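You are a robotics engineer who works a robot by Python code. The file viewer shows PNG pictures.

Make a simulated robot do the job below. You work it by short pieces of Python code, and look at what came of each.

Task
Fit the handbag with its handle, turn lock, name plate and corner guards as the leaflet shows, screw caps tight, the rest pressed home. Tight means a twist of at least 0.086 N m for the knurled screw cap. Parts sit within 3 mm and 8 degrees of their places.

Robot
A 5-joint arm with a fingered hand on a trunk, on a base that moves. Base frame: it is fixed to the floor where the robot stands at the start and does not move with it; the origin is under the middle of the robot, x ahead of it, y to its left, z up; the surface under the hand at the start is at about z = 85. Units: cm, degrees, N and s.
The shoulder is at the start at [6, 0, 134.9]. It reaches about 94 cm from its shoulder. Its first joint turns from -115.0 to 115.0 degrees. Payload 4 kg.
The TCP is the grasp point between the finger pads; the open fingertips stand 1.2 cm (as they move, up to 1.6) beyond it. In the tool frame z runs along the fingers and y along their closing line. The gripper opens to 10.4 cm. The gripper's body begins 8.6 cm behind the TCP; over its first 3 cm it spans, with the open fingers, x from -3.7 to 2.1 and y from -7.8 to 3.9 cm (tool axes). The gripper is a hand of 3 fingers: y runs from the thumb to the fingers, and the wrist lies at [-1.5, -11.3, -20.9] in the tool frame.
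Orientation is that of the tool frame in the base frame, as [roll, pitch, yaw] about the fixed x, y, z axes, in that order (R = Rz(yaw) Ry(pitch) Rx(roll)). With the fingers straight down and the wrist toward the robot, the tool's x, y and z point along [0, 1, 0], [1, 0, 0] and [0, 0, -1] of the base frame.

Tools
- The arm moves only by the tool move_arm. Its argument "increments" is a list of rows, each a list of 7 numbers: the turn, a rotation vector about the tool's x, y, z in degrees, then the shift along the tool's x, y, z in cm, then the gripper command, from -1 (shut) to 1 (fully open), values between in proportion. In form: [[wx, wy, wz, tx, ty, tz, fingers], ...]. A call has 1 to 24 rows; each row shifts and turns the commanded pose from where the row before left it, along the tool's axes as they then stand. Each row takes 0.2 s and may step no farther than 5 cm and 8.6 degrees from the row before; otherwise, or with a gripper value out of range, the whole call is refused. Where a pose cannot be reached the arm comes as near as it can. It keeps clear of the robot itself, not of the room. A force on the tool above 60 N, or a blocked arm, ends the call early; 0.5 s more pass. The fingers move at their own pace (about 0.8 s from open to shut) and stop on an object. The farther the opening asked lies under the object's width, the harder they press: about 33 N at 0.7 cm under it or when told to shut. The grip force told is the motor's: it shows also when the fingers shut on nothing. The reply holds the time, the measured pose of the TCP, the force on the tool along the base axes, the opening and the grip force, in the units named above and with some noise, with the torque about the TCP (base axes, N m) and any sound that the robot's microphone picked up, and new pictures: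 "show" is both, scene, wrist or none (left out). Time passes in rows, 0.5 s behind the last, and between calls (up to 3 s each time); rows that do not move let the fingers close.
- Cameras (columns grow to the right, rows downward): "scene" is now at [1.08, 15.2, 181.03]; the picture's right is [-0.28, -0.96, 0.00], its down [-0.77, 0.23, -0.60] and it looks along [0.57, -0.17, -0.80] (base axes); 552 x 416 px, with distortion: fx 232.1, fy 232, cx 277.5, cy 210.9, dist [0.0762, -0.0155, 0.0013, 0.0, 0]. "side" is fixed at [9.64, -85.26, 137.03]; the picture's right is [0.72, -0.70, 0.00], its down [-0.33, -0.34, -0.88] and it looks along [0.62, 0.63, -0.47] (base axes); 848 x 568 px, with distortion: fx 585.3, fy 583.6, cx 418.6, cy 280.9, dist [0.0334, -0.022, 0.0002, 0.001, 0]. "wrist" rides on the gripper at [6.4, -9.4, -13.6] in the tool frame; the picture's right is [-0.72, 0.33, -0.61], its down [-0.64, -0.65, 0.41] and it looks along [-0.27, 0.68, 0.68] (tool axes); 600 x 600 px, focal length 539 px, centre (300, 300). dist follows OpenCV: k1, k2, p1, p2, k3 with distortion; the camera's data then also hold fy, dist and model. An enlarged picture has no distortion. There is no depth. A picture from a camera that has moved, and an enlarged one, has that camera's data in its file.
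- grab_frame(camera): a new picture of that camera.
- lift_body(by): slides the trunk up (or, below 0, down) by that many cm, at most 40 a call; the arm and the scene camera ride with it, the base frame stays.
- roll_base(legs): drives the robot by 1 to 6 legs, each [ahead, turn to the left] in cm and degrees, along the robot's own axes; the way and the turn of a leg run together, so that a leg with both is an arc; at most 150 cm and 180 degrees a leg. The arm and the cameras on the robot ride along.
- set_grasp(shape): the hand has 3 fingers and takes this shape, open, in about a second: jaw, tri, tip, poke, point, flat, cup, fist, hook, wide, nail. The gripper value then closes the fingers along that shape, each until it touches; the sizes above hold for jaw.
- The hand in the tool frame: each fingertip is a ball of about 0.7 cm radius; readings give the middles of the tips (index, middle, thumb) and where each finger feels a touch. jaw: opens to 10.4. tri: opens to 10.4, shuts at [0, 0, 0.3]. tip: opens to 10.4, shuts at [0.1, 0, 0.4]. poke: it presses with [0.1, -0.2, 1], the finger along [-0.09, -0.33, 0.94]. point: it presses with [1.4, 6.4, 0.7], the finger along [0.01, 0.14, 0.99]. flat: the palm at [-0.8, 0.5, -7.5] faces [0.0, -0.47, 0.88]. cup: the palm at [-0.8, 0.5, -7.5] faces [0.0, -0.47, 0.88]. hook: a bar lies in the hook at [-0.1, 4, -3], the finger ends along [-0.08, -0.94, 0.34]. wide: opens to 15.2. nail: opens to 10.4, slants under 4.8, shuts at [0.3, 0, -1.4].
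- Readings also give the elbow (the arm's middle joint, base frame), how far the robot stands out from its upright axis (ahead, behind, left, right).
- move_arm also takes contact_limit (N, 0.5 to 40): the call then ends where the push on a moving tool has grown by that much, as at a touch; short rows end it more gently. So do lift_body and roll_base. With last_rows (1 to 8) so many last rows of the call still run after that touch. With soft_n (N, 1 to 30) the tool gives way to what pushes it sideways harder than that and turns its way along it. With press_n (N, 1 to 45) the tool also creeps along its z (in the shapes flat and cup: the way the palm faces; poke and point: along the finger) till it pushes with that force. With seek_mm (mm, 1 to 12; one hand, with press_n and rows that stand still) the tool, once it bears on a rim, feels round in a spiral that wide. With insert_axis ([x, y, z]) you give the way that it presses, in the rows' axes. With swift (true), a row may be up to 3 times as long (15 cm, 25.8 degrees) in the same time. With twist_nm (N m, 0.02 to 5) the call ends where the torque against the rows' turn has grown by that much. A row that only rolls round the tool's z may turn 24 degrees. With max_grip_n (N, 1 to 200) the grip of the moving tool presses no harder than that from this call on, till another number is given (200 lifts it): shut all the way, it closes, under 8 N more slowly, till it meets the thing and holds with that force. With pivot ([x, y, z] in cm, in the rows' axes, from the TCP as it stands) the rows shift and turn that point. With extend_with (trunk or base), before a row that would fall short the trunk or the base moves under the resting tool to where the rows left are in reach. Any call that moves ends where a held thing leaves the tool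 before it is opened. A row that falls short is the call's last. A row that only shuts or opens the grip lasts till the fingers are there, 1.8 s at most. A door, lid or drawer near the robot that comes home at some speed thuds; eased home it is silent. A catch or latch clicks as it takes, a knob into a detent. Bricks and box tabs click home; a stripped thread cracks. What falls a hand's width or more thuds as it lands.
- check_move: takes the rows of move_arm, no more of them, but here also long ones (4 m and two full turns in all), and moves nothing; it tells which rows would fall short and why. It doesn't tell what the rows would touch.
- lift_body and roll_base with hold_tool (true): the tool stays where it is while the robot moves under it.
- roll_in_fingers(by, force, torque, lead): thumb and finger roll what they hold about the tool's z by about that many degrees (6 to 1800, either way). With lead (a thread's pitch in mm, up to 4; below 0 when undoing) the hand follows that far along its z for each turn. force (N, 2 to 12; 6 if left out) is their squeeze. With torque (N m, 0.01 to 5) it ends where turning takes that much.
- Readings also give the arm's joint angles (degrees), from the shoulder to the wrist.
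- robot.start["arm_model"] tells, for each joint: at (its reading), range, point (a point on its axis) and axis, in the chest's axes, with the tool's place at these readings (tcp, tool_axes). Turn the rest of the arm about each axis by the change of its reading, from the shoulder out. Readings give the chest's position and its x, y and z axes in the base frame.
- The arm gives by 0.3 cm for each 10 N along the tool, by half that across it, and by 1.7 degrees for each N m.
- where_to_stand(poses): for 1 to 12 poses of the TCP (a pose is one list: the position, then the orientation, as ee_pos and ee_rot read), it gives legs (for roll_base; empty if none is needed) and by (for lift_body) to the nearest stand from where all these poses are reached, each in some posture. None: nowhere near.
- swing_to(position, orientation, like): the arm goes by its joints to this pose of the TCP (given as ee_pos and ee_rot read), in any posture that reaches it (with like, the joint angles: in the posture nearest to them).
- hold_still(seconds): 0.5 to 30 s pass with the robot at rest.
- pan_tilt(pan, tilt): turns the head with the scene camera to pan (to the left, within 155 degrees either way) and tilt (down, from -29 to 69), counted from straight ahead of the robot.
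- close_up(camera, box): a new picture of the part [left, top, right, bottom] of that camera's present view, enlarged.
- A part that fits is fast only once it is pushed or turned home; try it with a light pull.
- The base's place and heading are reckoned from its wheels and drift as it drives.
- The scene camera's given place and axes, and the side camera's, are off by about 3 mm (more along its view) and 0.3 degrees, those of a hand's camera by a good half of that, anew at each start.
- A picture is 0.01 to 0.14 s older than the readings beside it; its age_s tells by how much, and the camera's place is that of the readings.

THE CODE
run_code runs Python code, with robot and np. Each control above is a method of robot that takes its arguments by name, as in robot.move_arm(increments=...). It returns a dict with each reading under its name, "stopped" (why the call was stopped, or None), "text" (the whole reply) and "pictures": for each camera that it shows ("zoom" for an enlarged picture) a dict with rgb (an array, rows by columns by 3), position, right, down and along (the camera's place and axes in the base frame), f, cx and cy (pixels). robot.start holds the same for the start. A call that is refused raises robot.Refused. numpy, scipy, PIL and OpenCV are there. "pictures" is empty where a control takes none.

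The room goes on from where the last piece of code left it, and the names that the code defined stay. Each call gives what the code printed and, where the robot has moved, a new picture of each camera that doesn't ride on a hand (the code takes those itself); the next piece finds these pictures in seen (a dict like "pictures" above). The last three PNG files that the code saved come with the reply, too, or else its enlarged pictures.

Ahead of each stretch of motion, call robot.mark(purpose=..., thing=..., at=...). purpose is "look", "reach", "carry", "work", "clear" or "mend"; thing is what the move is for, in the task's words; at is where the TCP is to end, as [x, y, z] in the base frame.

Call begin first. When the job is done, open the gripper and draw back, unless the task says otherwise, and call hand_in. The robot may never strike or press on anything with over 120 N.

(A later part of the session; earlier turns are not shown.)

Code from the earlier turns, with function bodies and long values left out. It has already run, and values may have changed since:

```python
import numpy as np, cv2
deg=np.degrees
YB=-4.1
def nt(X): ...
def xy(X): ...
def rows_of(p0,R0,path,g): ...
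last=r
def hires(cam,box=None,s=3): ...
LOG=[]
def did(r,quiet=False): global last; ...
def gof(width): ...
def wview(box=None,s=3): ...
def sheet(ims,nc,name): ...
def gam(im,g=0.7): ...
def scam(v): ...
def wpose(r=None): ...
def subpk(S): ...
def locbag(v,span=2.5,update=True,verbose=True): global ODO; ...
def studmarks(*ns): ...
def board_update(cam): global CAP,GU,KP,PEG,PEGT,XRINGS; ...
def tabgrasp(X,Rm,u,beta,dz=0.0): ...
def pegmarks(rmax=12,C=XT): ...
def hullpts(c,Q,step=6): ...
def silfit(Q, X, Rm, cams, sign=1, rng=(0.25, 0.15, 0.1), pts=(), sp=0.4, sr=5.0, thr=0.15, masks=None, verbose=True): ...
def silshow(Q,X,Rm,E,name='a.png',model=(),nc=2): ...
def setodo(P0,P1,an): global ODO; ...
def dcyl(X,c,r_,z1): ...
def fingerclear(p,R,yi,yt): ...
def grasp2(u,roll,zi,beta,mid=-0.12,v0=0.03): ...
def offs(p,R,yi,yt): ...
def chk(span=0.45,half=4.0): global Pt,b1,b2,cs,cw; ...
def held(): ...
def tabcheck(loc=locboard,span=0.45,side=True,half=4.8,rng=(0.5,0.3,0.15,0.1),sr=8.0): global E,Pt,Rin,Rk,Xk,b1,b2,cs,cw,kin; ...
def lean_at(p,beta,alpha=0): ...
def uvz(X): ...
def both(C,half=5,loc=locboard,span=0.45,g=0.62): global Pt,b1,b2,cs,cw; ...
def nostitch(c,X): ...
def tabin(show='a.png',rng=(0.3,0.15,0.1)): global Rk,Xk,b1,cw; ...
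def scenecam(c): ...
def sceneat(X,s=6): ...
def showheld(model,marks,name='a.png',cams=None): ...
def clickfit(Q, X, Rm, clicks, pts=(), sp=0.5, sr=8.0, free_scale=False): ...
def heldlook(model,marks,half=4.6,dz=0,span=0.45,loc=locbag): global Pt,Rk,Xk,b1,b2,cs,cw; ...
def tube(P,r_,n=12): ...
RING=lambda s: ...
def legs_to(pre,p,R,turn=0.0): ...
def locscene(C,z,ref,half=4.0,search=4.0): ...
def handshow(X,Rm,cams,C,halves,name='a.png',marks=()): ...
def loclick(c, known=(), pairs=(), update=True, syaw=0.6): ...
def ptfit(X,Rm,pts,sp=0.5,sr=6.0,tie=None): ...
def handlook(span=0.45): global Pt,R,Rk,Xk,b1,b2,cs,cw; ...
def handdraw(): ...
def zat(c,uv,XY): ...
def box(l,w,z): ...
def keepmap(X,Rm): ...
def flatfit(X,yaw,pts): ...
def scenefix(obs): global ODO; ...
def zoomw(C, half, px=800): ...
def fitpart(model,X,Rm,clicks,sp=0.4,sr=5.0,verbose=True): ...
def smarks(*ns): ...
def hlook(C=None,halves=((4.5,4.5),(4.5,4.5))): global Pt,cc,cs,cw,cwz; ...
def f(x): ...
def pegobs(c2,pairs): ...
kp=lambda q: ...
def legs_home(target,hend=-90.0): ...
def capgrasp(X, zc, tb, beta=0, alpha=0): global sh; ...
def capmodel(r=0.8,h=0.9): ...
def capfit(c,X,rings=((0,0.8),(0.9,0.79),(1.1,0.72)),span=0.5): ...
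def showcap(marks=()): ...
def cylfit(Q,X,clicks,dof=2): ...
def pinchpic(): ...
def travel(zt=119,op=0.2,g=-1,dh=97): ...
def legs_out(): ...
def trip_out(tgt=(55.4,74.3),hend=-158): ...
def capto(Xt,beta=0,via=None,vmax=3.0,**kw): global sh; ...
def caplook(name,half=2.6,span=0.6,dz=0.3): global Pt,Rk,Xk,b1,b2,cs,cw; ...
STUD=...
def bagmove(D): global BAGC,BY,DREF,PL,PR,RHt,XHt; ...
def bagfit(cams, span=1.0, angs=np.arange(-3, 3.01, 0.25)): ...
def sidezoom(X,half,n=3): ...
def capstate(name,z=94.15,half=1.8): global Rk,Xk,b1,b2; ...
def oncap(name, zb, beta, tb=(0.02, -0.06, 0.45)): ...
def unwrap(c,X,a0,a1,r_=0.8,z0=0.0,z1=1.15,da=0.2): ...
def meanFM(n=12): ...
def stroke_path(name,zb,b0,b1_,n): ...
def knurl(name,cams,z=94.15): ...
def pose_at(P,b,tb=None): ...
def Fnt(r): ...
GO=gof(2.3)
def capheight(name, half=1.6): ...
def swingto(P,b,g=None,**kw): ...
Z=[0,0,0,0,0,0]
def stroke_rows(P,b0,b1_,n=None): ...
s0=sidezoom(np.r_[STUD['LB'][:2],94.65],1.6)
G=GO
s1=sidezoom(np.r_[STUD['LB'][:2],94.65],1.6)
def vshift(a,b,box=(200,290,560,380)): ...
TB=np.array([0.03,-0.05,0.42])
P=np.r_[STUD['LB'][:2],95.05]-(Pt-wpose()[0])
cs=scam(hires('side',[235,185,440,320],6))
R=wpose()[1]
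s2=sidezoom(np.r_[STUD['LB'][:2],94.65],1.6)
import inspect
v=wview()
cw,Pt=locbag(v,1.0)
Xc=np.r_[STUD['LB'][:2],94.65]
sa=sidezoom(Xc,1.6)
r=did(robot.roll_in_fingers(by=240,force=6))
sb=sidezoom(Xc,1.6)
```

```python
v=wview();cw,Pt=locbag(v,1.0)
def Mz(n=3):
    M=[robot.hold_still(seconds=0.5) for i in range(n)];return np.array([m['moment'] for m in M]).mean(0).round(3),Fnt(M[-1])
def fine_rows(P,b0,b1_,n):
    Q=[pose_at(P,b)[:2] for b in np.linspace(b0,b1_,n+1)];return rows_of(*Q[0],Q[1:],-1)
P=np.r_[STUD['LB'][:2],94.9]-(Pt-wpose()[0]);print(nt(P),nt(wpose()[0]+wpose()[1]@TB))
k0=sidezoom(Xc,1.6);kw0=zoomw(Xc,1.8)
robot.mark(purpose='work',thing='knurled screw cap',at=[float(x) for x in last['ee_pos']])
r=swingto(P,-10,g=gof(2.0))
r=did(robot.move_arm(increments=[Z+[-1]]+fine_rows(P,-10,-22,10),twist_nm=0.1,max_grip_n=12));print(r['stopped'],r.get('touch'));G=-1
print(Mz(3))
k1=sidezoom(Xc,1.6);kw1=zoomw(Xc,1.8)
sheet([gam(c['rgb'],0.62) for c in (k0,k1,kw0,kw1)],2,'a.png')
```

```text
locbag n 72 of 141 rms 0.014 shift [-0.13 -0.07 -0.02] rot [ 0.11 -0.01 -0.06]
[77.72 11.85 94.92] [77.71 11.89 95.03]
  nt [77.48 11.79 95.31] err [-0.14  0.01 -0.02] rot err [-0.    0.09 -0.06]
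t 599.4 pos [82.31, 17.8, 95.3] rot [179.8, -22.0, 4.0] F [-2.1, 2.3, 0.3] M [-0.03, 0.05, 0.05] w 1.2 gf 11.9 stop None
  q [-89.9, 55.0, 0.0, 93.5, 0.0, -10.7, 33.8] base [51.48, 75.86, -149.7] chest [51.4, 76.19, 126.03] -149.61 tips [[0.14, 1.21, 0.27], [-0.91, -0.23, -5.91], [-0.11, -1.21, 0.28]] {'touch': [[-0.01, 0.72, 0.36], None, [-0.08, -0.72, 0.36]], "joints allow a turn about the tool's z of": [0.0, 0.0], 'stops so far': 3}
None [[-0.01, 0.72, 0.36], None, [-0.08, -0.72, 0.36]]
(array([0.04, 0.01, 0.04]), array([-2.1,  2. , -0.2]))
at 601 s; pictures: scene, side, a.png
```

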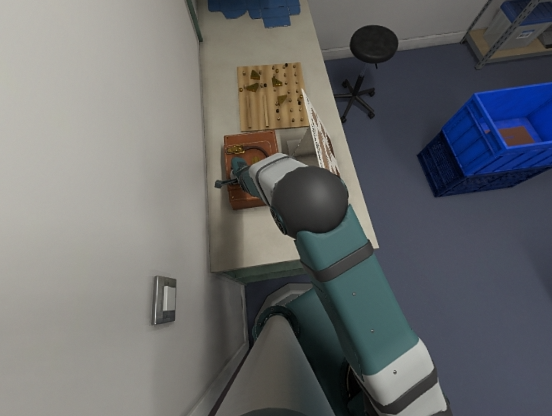

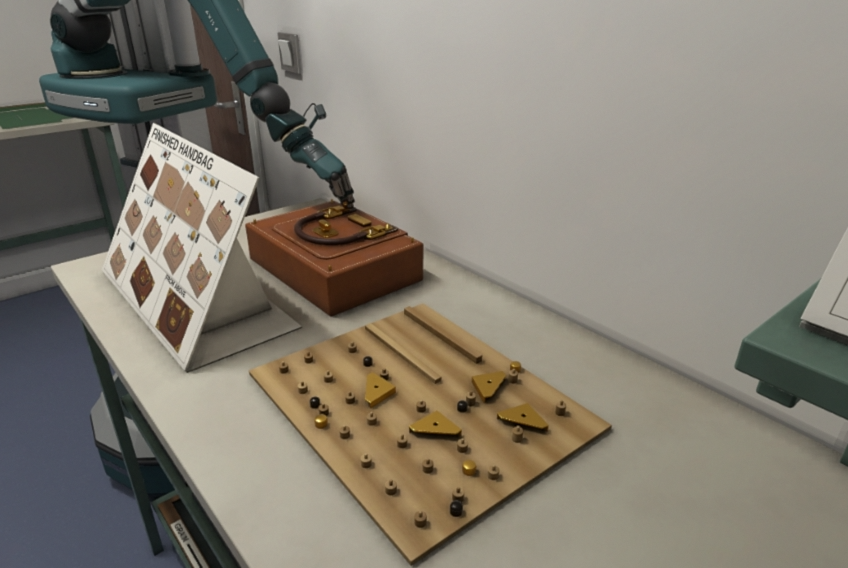

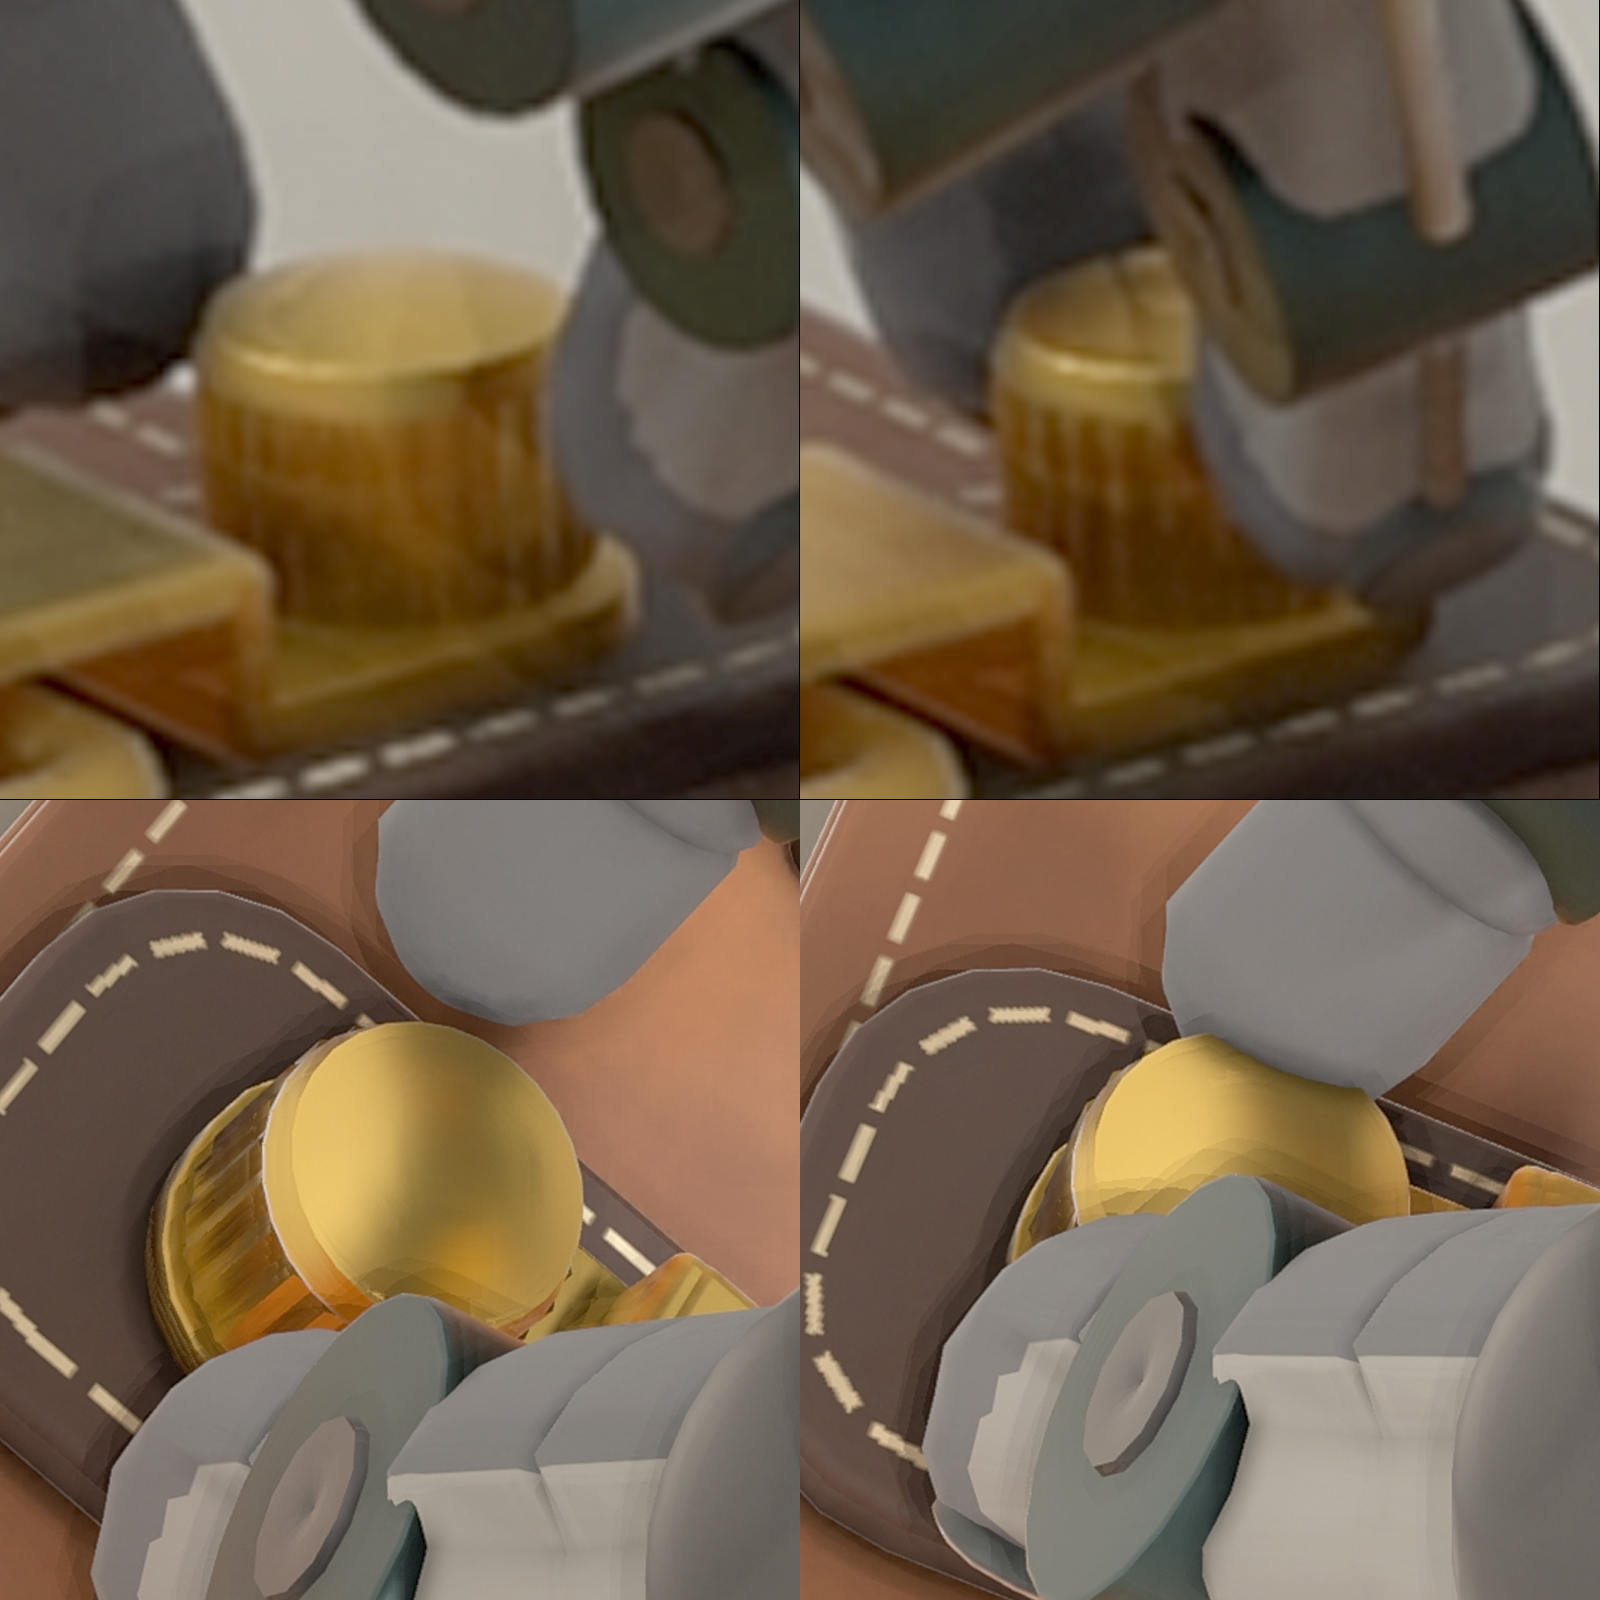

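```python
X0=np.r_[STUD['LB'][:2],93.96]
d=k0['position']-X0;a0=deg(np.arctan2(d[1],d[0]))-YB;print(a0)
sheet([gam(unwrap(c,X0,a0-85,a0+85),0.55) for c in (sa,sb,k0,k1)],1,'b.png')
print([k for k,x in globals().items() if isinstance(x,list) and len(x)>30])
print(last['text'])
```

```text
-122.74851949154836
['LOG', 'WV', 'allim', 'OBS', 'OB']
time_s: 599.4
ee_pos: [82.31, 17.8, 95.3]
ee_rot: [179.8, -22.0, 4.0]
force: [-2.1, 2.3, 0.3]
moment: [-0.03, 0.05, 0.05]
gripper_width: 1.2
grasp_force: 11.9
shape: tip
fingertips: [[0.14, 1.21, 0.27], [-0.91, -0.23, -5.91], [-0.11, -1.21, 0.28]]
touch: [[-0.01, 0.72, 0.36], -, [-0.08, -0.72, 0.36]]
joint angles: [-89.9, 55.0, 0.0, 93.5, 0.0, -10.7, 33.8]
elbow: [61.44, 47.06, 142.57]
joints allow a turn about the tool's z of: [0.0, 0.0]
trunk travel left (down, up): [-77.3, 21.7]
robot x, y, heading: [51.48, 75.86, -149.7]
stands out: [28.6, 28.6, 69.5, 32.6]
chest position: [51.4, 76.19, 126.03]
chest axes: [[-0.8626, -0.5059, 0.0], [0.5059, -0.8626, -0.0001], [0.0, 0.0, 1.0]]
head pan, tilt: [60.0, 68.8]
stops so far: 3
at 601 s; pictures: b.png
```

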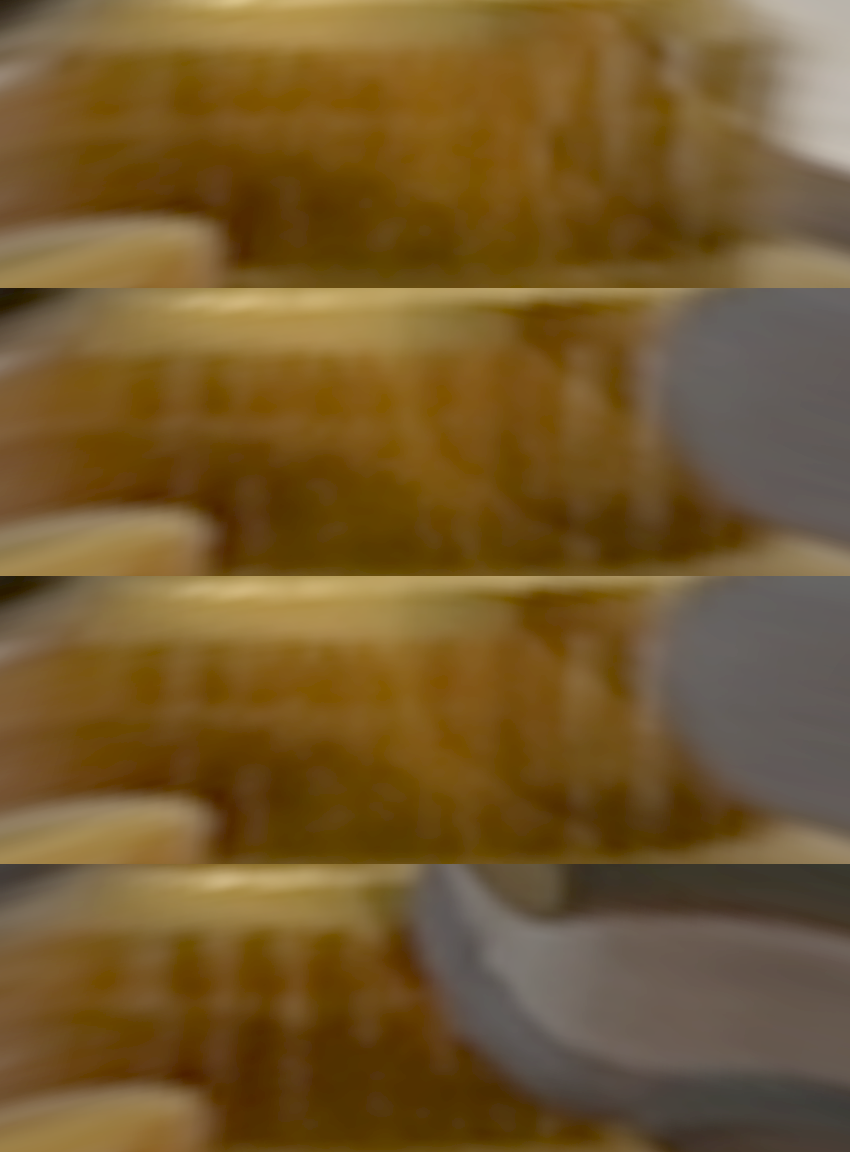

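```python
print(type(LOG[-1]),len(LOG))
for r in LOG[-40:]:
    print(r['time_s'],r['ee_rot'],r['force'],r['moment'],r['gripper_width'],r['grasp_force'],r.get('fingers rolled'),r.get('strokes'),[r['fingertips'][0],r['fingertips'][2]],r['stopped'] and r['stopped'][:150])
```

```text
<class 'dict'> 211
418.1 [178.5, -17.0, 5.7] [-0.5, 1.2, -0.6] [0.02, -0.01, 0.0] 2.65 0.1 None None [[0.2, 1.96, -1.39], [0.33, -2.06, -1.53]] None
419.2 [178.6, -17.0, 5.7] [0.3, 0.6, -0.2] [-0.02, 0.03, 0.05] 2.65 0.2 None None [[0.2, 1.96, -1.39], [0.33, -2.06, -1.53]] None
422.1 [-143.1, 0.0, 9.1] [-0.3, -0.7, 0.0] [-0.04, -0.01, -0.02] 2.61 0.1 None None [[0.2, 1.96, -1.39], [0.33, -2.06, -1.53]] None
432.4 [-142.8, 0.0, 9.3] [0.0, -0.2, 0.3] [0.02, -0.01, 0.0] 2.61 0.1 None None [[0.2, 1.96, -1.39], [0.33, -2.06, -1.53]] stopped in leg 1: the robot was blocked (the scanner: something stands in the base's way); the commanded pose is now the measured one
443.5 [-142.8, 0.0, 11.5] [0.5, 0.0, 0.4] [0.0, 0.01, 0.0] 2.61 0.0 None None [[0.2, 1.96, -1.39], [0.33, -2.06, -1.53]] None
454.1 [-142.9, -0.1, 104.6] [0.2, 0.2, 0.0] [-0.02, -0.01, 0.01] 2.61 0.1 None None [[0.2, 1.96, -1.39], [0.33, -2.06, -1.53]] None
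455.1 [-142.9, -0.1, 104.5] [-0.3, 0.1, -0.3] [0.06, 0.0, 0.05] 9.51 0.0 None None [[0.02, 5.55, 0.25], [0.19, -5.85, 0.15]] None
458.4 [-179.7, 0.1, 88.2] [0.7, -0.5, 0.3] [-0.01, 0.01, 0.03] 2.99 0.0 None None [[0.1, 2.16, 0.45], [0.03, -2.23, 0.29]] None
460.1 [-179.7, 0.1, 88.3] [-0.2, 0.8, 0.0] [0.0, 0.0, 0.02] 2.17 0.0 None None [[0.02, 2.04, 0.47], [0.01, -2.05, 0.29]] None
461.0 [-179.7, 0.1, 88.2] [0.6, 0.1, 0.1] [-0.04, 0.02, -0.01] 2.17 0.0 None None [[0.02, 2.04, 0.47], [0.01, -2.05, 0.29]] None
462.3 [-179.7, 0.1, 88.2] [-0.7, 0.4, 0.2] [-0.03, -0.03, -0.01] 2.47 0.0 None None [[0.02, 2.04, 0.47], [-0.01, -2.12, 0.31]] stopped in row 3: the force on the tool changed by as much as was asked; the commanded pose now lies on the row's line, as far along as the tool got
463.4 [-179.7, 0.1, 88.3] [-0.3, 1.0, 2.1] [0.0, -0.03, 0.01] 0.99 4.2 None None [[0.01, 1.36, 0.43], [-0.02, -1.44, 0.25]] None
464.5 [-179.6, 0.2, 88.3] [0.2, 0.2, -0.4] [-0.02, 0.01, 0.0] 1.0 3.8 None None [[0.13, 1.23, 0.4], [0.13, -1.53, 0.33]] None
467.6 [-179.8, 0.1, 102.6] [0.5, 0.1, -0.5] [-0.01, 0.0, -0.03] 0.99 4.0 None None [[0.16, 1.08, 0.38], [0.11, -1.42, 0.37]] None
479.5 [-179.8, 0.2, -2.2] [0.2, -0.4, -0.5] [-0.03, 0.02, -0.02] 0.8 2.4 None None [[0.0, 1.2, 0.42], [-0.01, -1.35, 0.21]] stopped in leg 5: the robot was blocked (the scanner: something stands in the base's way); the commanded pose is now the measured one
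482.6 [-179.7, 0.0, 35.9] [-0.5, -0.5, -0.9] [0.03, -0.04, -0.03] 0.99 3.0 None None [[0.2, 1.14, 0.46], [0.09, -1.33, 0.36]] None
484.9 [-179.9, 0.0, 32.1] [-0.1, 0.0, -0.6] [-0.02, 0.0, 0.01] 0.97 2.7 None None [[0.2, 1.14, 0.46], [0.09, -1.33, 0.36]] None
486.4 [-180.0, 0.0, 32.1] [0.7, -0.6, -1.1] [0.0, 0.02, 0.0] 1.2 3.0 None None [[0.1, 1.23, 0.42], [-0.01, -1.43, 0.28]] None
487.8 [-180.0, 0.0, 32.1] [0.4, 1.3, 0.7] [0.02, 0.05, 0.01] 1.13 3.0 None None [[0.1, 1.23, 0.42], [0.08, -1.45, 0.28]] stopped in row 4: the force on the tool changed by as much as was asked; the commanded pose now lies on the row's line, as far along as the tool got
488.3 [-180.0, 0.0, 32.1] [0.3, -0.2, -1.1] [-0.01, -0.01, -0.01] 1.13 3.2 None None [[0.1, 1.23, 0.42], [0.08, -1.45, 0.28]] None
490.2 [-180.0, 0.0, 32.1] [0.6, 0.6, 0.7] [0.01, 0.02, -0.05] 1.13 2.8 None None [[0.1, 1.23, 0.42], [0.08, -1.45, 0.28]] stopped in row 6: the force on the tool changed by as much as was asked; the commanded pose now lies on the row's line, as far along as the tool got
522.5 [179.9, 1.9, 35.4] [-0.5, -0.4, 0.5] [0.01, -0.01, -0.01] 3.46 0.0 83.0 2 [[-0.07, 2.3, 0.26], [-0.13, -2.41, 0.4]] it turns too hard, or the strokes slip, at about 0.02 N m
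524.2 [179.8, -8.0, 20.7] [0.2, -0.7, -1.4] [-0.01, 0.01, -0.02] 2.3 0.1 None None [[-0.06, 1.79, 0.46], [0.05, -1.87, 0.34]] None
531.4 [179.9, -8.0, 20.8] [0.1, 0.1, 0.3] [-0.02, 0.0, -0.02] 1.86 0.1 85.0 2 [[0.06, 1.76, 0.41], [0.1, -1.77, 0.37]] it turns too hard, or the strokes slip, at about 0.07 N m
532.7 [179.9, -8.0, 20.8] [0.8, 0.9, -0.8] [-0.01, 0.01, 0.01] 1.06 8.1 None None [[0.16, 1.07, 0.39], [0.08, -1.44, 0.24]] None
533.8 [-179.8, -13.3, 13.6] [3.6, 1.5, 0.7] [-0.01, -0.04, 0.01] 1.07 8.2 None None [[0.12, 1.12, 0.39], [0.11, -1.31, 0.3]] None
534.8 [179.8, -14.1, 13.0] [1.7, 1.7, 1.0] [0.0, -0.02, 0.0] 0.84 5.0 None None [[0.12, 1.12, 0.39], [0.13, -1.38, 0.28]] None
536.0 [-179.7, -23.7, 1.8] [1.0, 1.0, -0.1] [-0.02, 0.0, 0.0] 0.85 5.4 None None [[0.12, 1.12, 0.39], [-0.04, -1.4, 0.27]] None
537.4 [179.8, -35.1, -7.1] [2.5, 0.1, 0.6] [0.01, 0.02, 0.02] 0.85 5.3 None None [[-0.03, 1.19, 0.39], [-0.01, -1.3, 0.24]] None
538.7 [179.8, -35.1, -7.1] [0.4, -0.8, -0.2] [0.0, 0.03, 0.03] 2.22 0.0 None None [[-0.03, 1.94, 0.41], [-0.02, -2.0, 0.31]] None
541.0 [179.6, 0.1, 31.9] [-0.3, 0.1, 0.0] [0.0, -0.03, 0.01] 2.22 0.1 None None [[-0.03, 1.94, 0.41], [-0.02, -2.0, 0.31]] None
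543.9 [179.8, -36.4, -8.2] [0.3, 1.1, 0.0] [0.0, -0.01, 0.0] 1.03 2.7 None None [[0.06, 1.18, 0.38], [0.02, -1.34, 0.3]] None
546.8 [-180.0, -0.2, 31.6] [-0.5, 0.7, 0.6] [0.0, 0.0, 0.01] 2.14 0.0 None None [[0.0, 1.93, 0.41], [-0.03, -1.9, 0.25]] None
549.9 [180.0, -36.2, -8.4] [-0.6, 0.9, 0.0] [-0.01, 0.01, 0.01] 1.11 6.0 None None [[0.15, 1.12, 0.43], [-0.03, -1.22, 0.3]] None
552.8 [180.0, -0.1, 31.5] [0.8, -0.2, 0.0] [0.0, -0.01, 0.03] 2.29 0.0 None None [[0.02, 1.87, 0.41], [0.05, -2.0, 0.31]] None
553.8 [180.0, -10.0, 18.0] [1.1, -1.0, 1.0] [-0.01, -0.01, 0.0] 2.29 0.0 None None [[0.02, 1.87, 0.41], [0.05, -2.0, 0.31]] None
580.5 [179.9, -10.0, 18.0] [0.0, 0.0, 0.0] [-0.02, 0.01, -0.04] 1.97 0.1 475.0 12 [[0.52, 1.68, 0.48], [-0.47, -1.64, 0.38]] None
595.6 [180.0, -10.0, 18.0] [0.1, 0.3, -0.9] [0.02, -0.01, 0.0] 1.84 0.1 218.0 6 [[0.21, 1.69, 0.43], [-0.16, -1.65, 0.33]] it turns too hard, or the strokes slip, at about 0.20 N m
596.2 [180.0, -9.9, 18.0] [-0.3, -0.5, -0.3] [-0.03, 0.01, -0.01] 2.18 0.1 None None [[0.0, 1.73, 0.41], [0.05, -1.8, 0.29]] None
599.4 [179.8, -22.0, 4.0] [-2.1, 2.3, 0.3] [-0.03, 0.05, 0.05] 1.2 11.9 None None [[0.14, 1.21, 0.27], [-0.11, -1.21, 0.28]] None
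at 601 s; pictures: none, as the robot has not moved
```

```python
def fine_rows2(P,b0,b1_,n,dP=(0,0,0)):
    Q=[pose_at(P+xy(dP)*min(1,3*u),b0+(b1_-b0)*u)[:2] for u in np.linspace(0,1,n+1)];return rows_of(*Q[0],Q[1:],-1)
dP=np.array([-0.07,0.05,0]);r=did(robot.move_arm(increments=fine_rows2(P,-22,-36,10,dP),twist_nm=0.08));P=P+xy(dP);print(r['stopped'],r.get('touch'))
print(Mz(3))
k2=sidezoom(Xc,1.6);kw2=zoomw(Xc,1.8)
sheet([gam(c['rgb'],0.62) for c in (k1,k2,kw1,kw2)],2,'a.png');sheet([gam(unwrap(c,X0,a0-85,a0+85),0.55) for c in (k0,k1,k2)],1,'b.png')
```

```text
t 603.3 pos [82.29, 18.02, 95.18] rot [-179.8, -35.8, -8.2] F [-0.6, 0.3, 0.2] M [-0.01, 0.01, 0.04] w 1.22 gf 12.0 stop None
  q [-89.4, 56.0, 0.0, 99.0, 0.0, -24.6, 50.3] base [51.48, 75.86, -149.7] chest [51.4, 76.18, 126.03] -149.61 tips [[0.14, 1.21, 0.27], [-0.91, -0.23, -5.91], [0.06, -1.2, 0.26]] {'touch': [[-0.07, 0.8, 0.33], None, [0.15, -0.79, 0.37]], "joints allow a turn about the tool's z of": [0.0, 0.0], 'stops so far': 3}
None [[-0.07, 0.8, 0.33], None, [0.15, -0.79, 0.37]]
(array([-0.  ,  0.  ,  0.04]), array([ 0.1,  0.7, -0.2]))
at 605 s; pictures: scene, side, a.png, b.png
```

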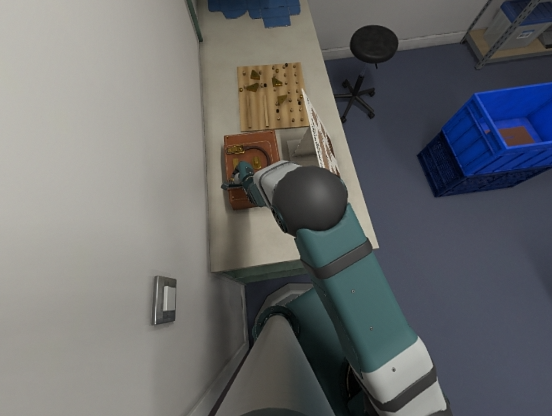

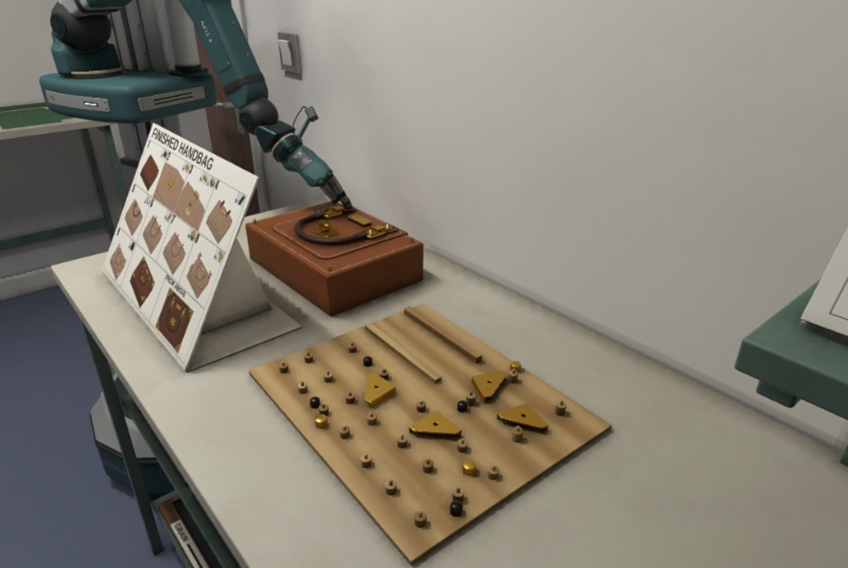

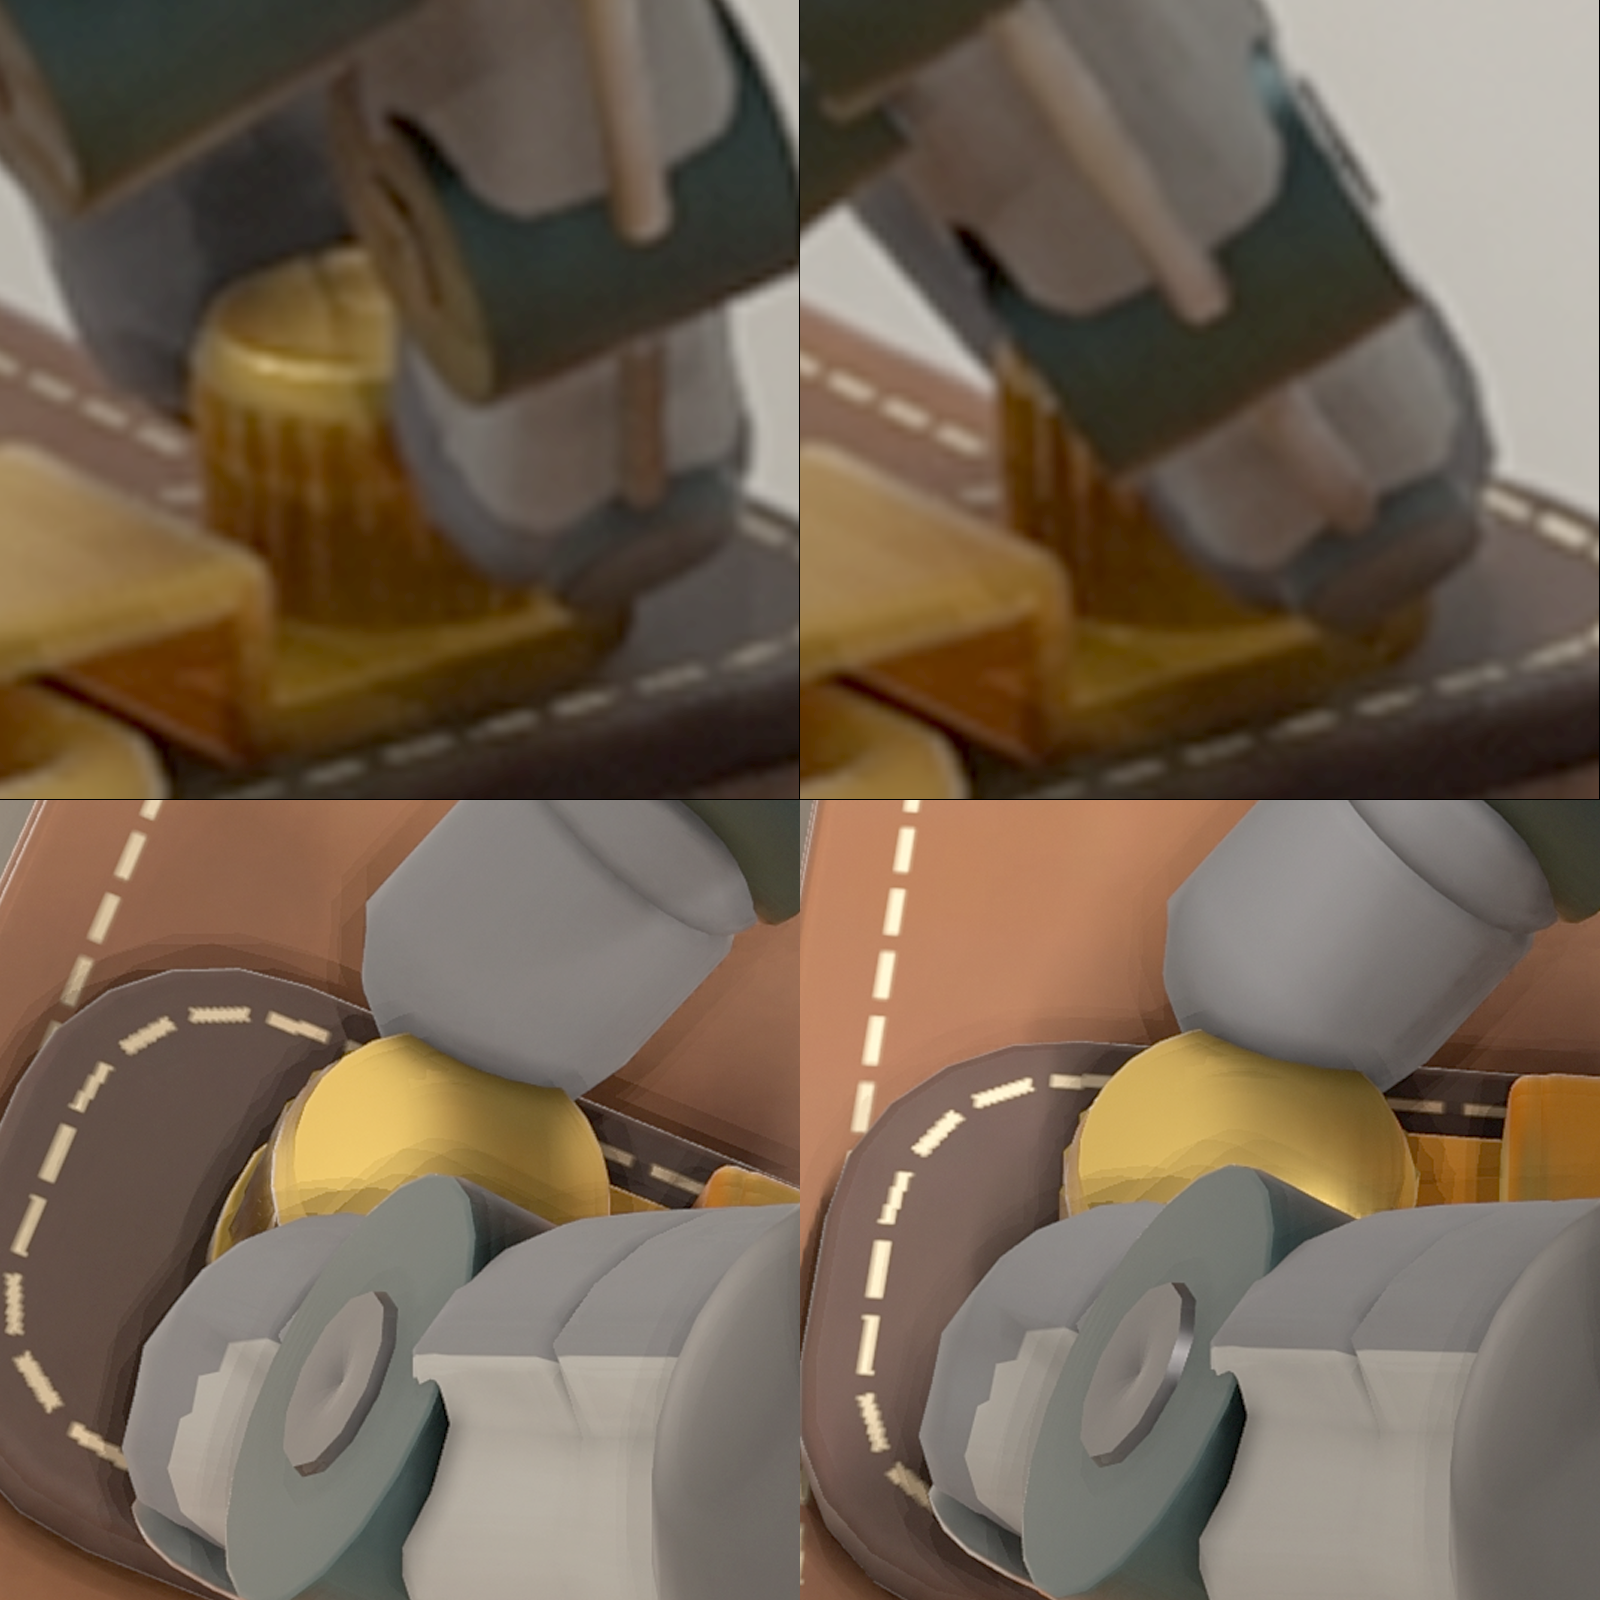

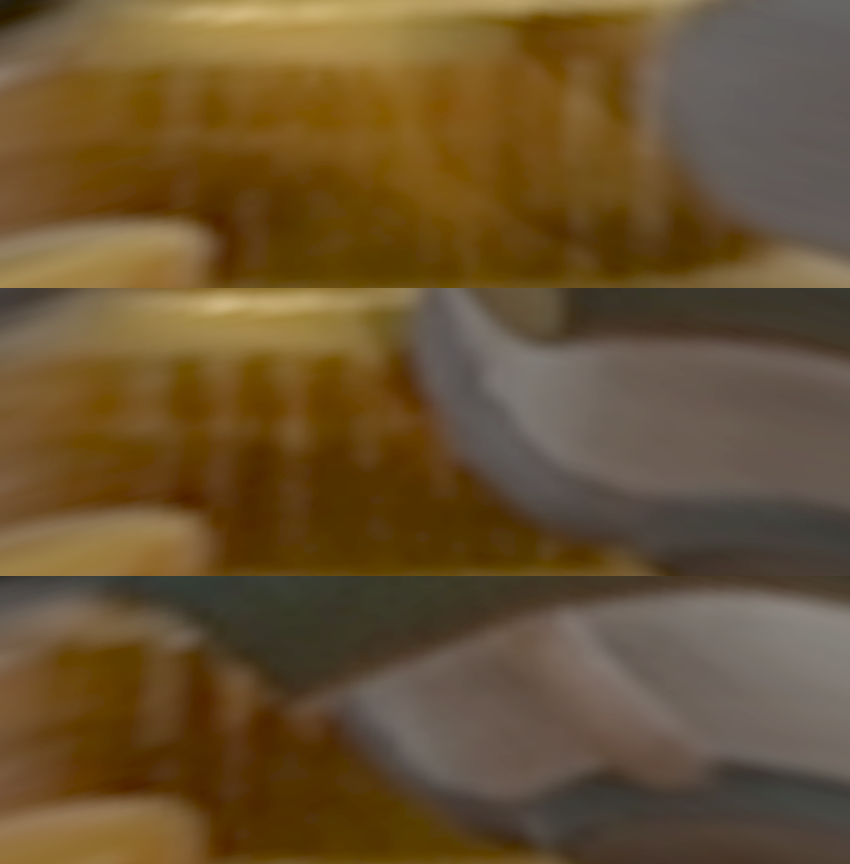

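```python
def restroke(P,b0=0,b1_=-36,tw=0.085,gn=12,n=None):
    global G
    p,R=wpose();bc=-deg(np.arcsin(R[2,0]))
    rows=[]
    if abs(bc-b0)>1.5:
        Fw,Bw,Q=stroke_rows(P,b0,bc);rows=[Z+[GO]]+rows_of(p,R,Q[-2::-1],GO)
        r=did(robot.move_arm(increments=rows),True);G=GO
    p,R=wpose();Fw,Bw,Q=stroke_rows(P,b0,b1_,n)
    r=did(robot.move_arm(increments=[Z+[-1]]+Fw,twist_nm=tw,max_grip_n=gn),True);G=-1
    print('stroke: beta',r['ee_rot'][1],'yaw',r['ee_rot'][2],'F',Fnt(r),'M',r['moment'],'w',r['gripper_width'],'stop',r['stopped'],r.get('heard'),r.get('touch'));return r
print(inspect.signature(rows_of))
robot.mark(purpose='work',thing='knurled screw cap',at=[float(x) for x in last['ee_pos']])
r=restroke(P,0,-36,n=10);print(Mz(3))
```

```text
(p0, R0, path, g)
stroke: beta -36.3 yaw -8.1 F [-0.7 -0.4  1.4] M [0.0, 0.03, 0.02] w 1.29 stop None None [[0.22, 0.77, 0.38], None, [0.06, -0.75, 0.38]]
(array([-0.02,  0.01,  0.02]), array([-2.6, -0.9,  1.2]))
at 613 s; pictures: scene, side
```

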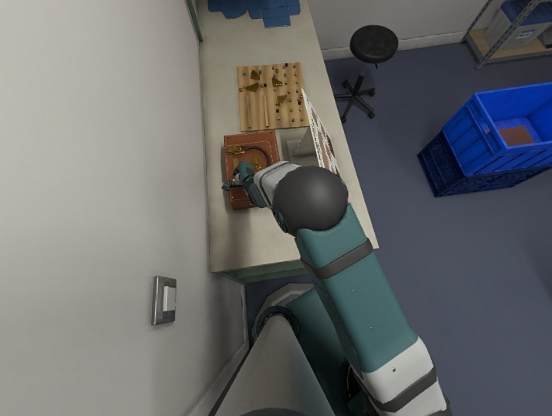

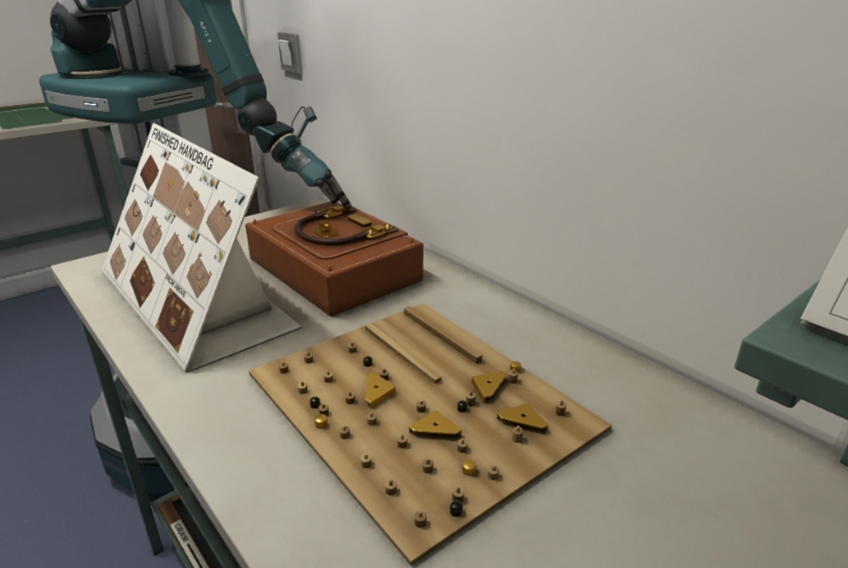

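```python
k3=sidezoom(Xc,1.6)
p,R=wpose();Fw,Bw,Q=stroke_rows(P,-4,-36);r=did(robot.move_arm(increments=[Z+[GO]]+rows_of(p,R,Q[-2::-1],GO)),True);G=GO
k4=sidezoom(Xc,1.6);kw4=zoomw(Xc,1.8);print(vshift(k0,k4),vshift(k0,k4,(100,560,500,720)))
sheet([gam(c['rgb'],0.62) for c in (k0,k4,kw0,kw4)],2,'a.png');sheet([gam(unwrap(c,X0,a0-85,a0+85),0.55) for c in (k0,k2,k3,k4)],1,'b.png')
```

```text
(array([0., 0.], dtype=float32), 0.95) (array([-0.02, -0.01], dtype=float32), 0.99)
at 615 s; pictures: scene, side, a.png, b.png
```

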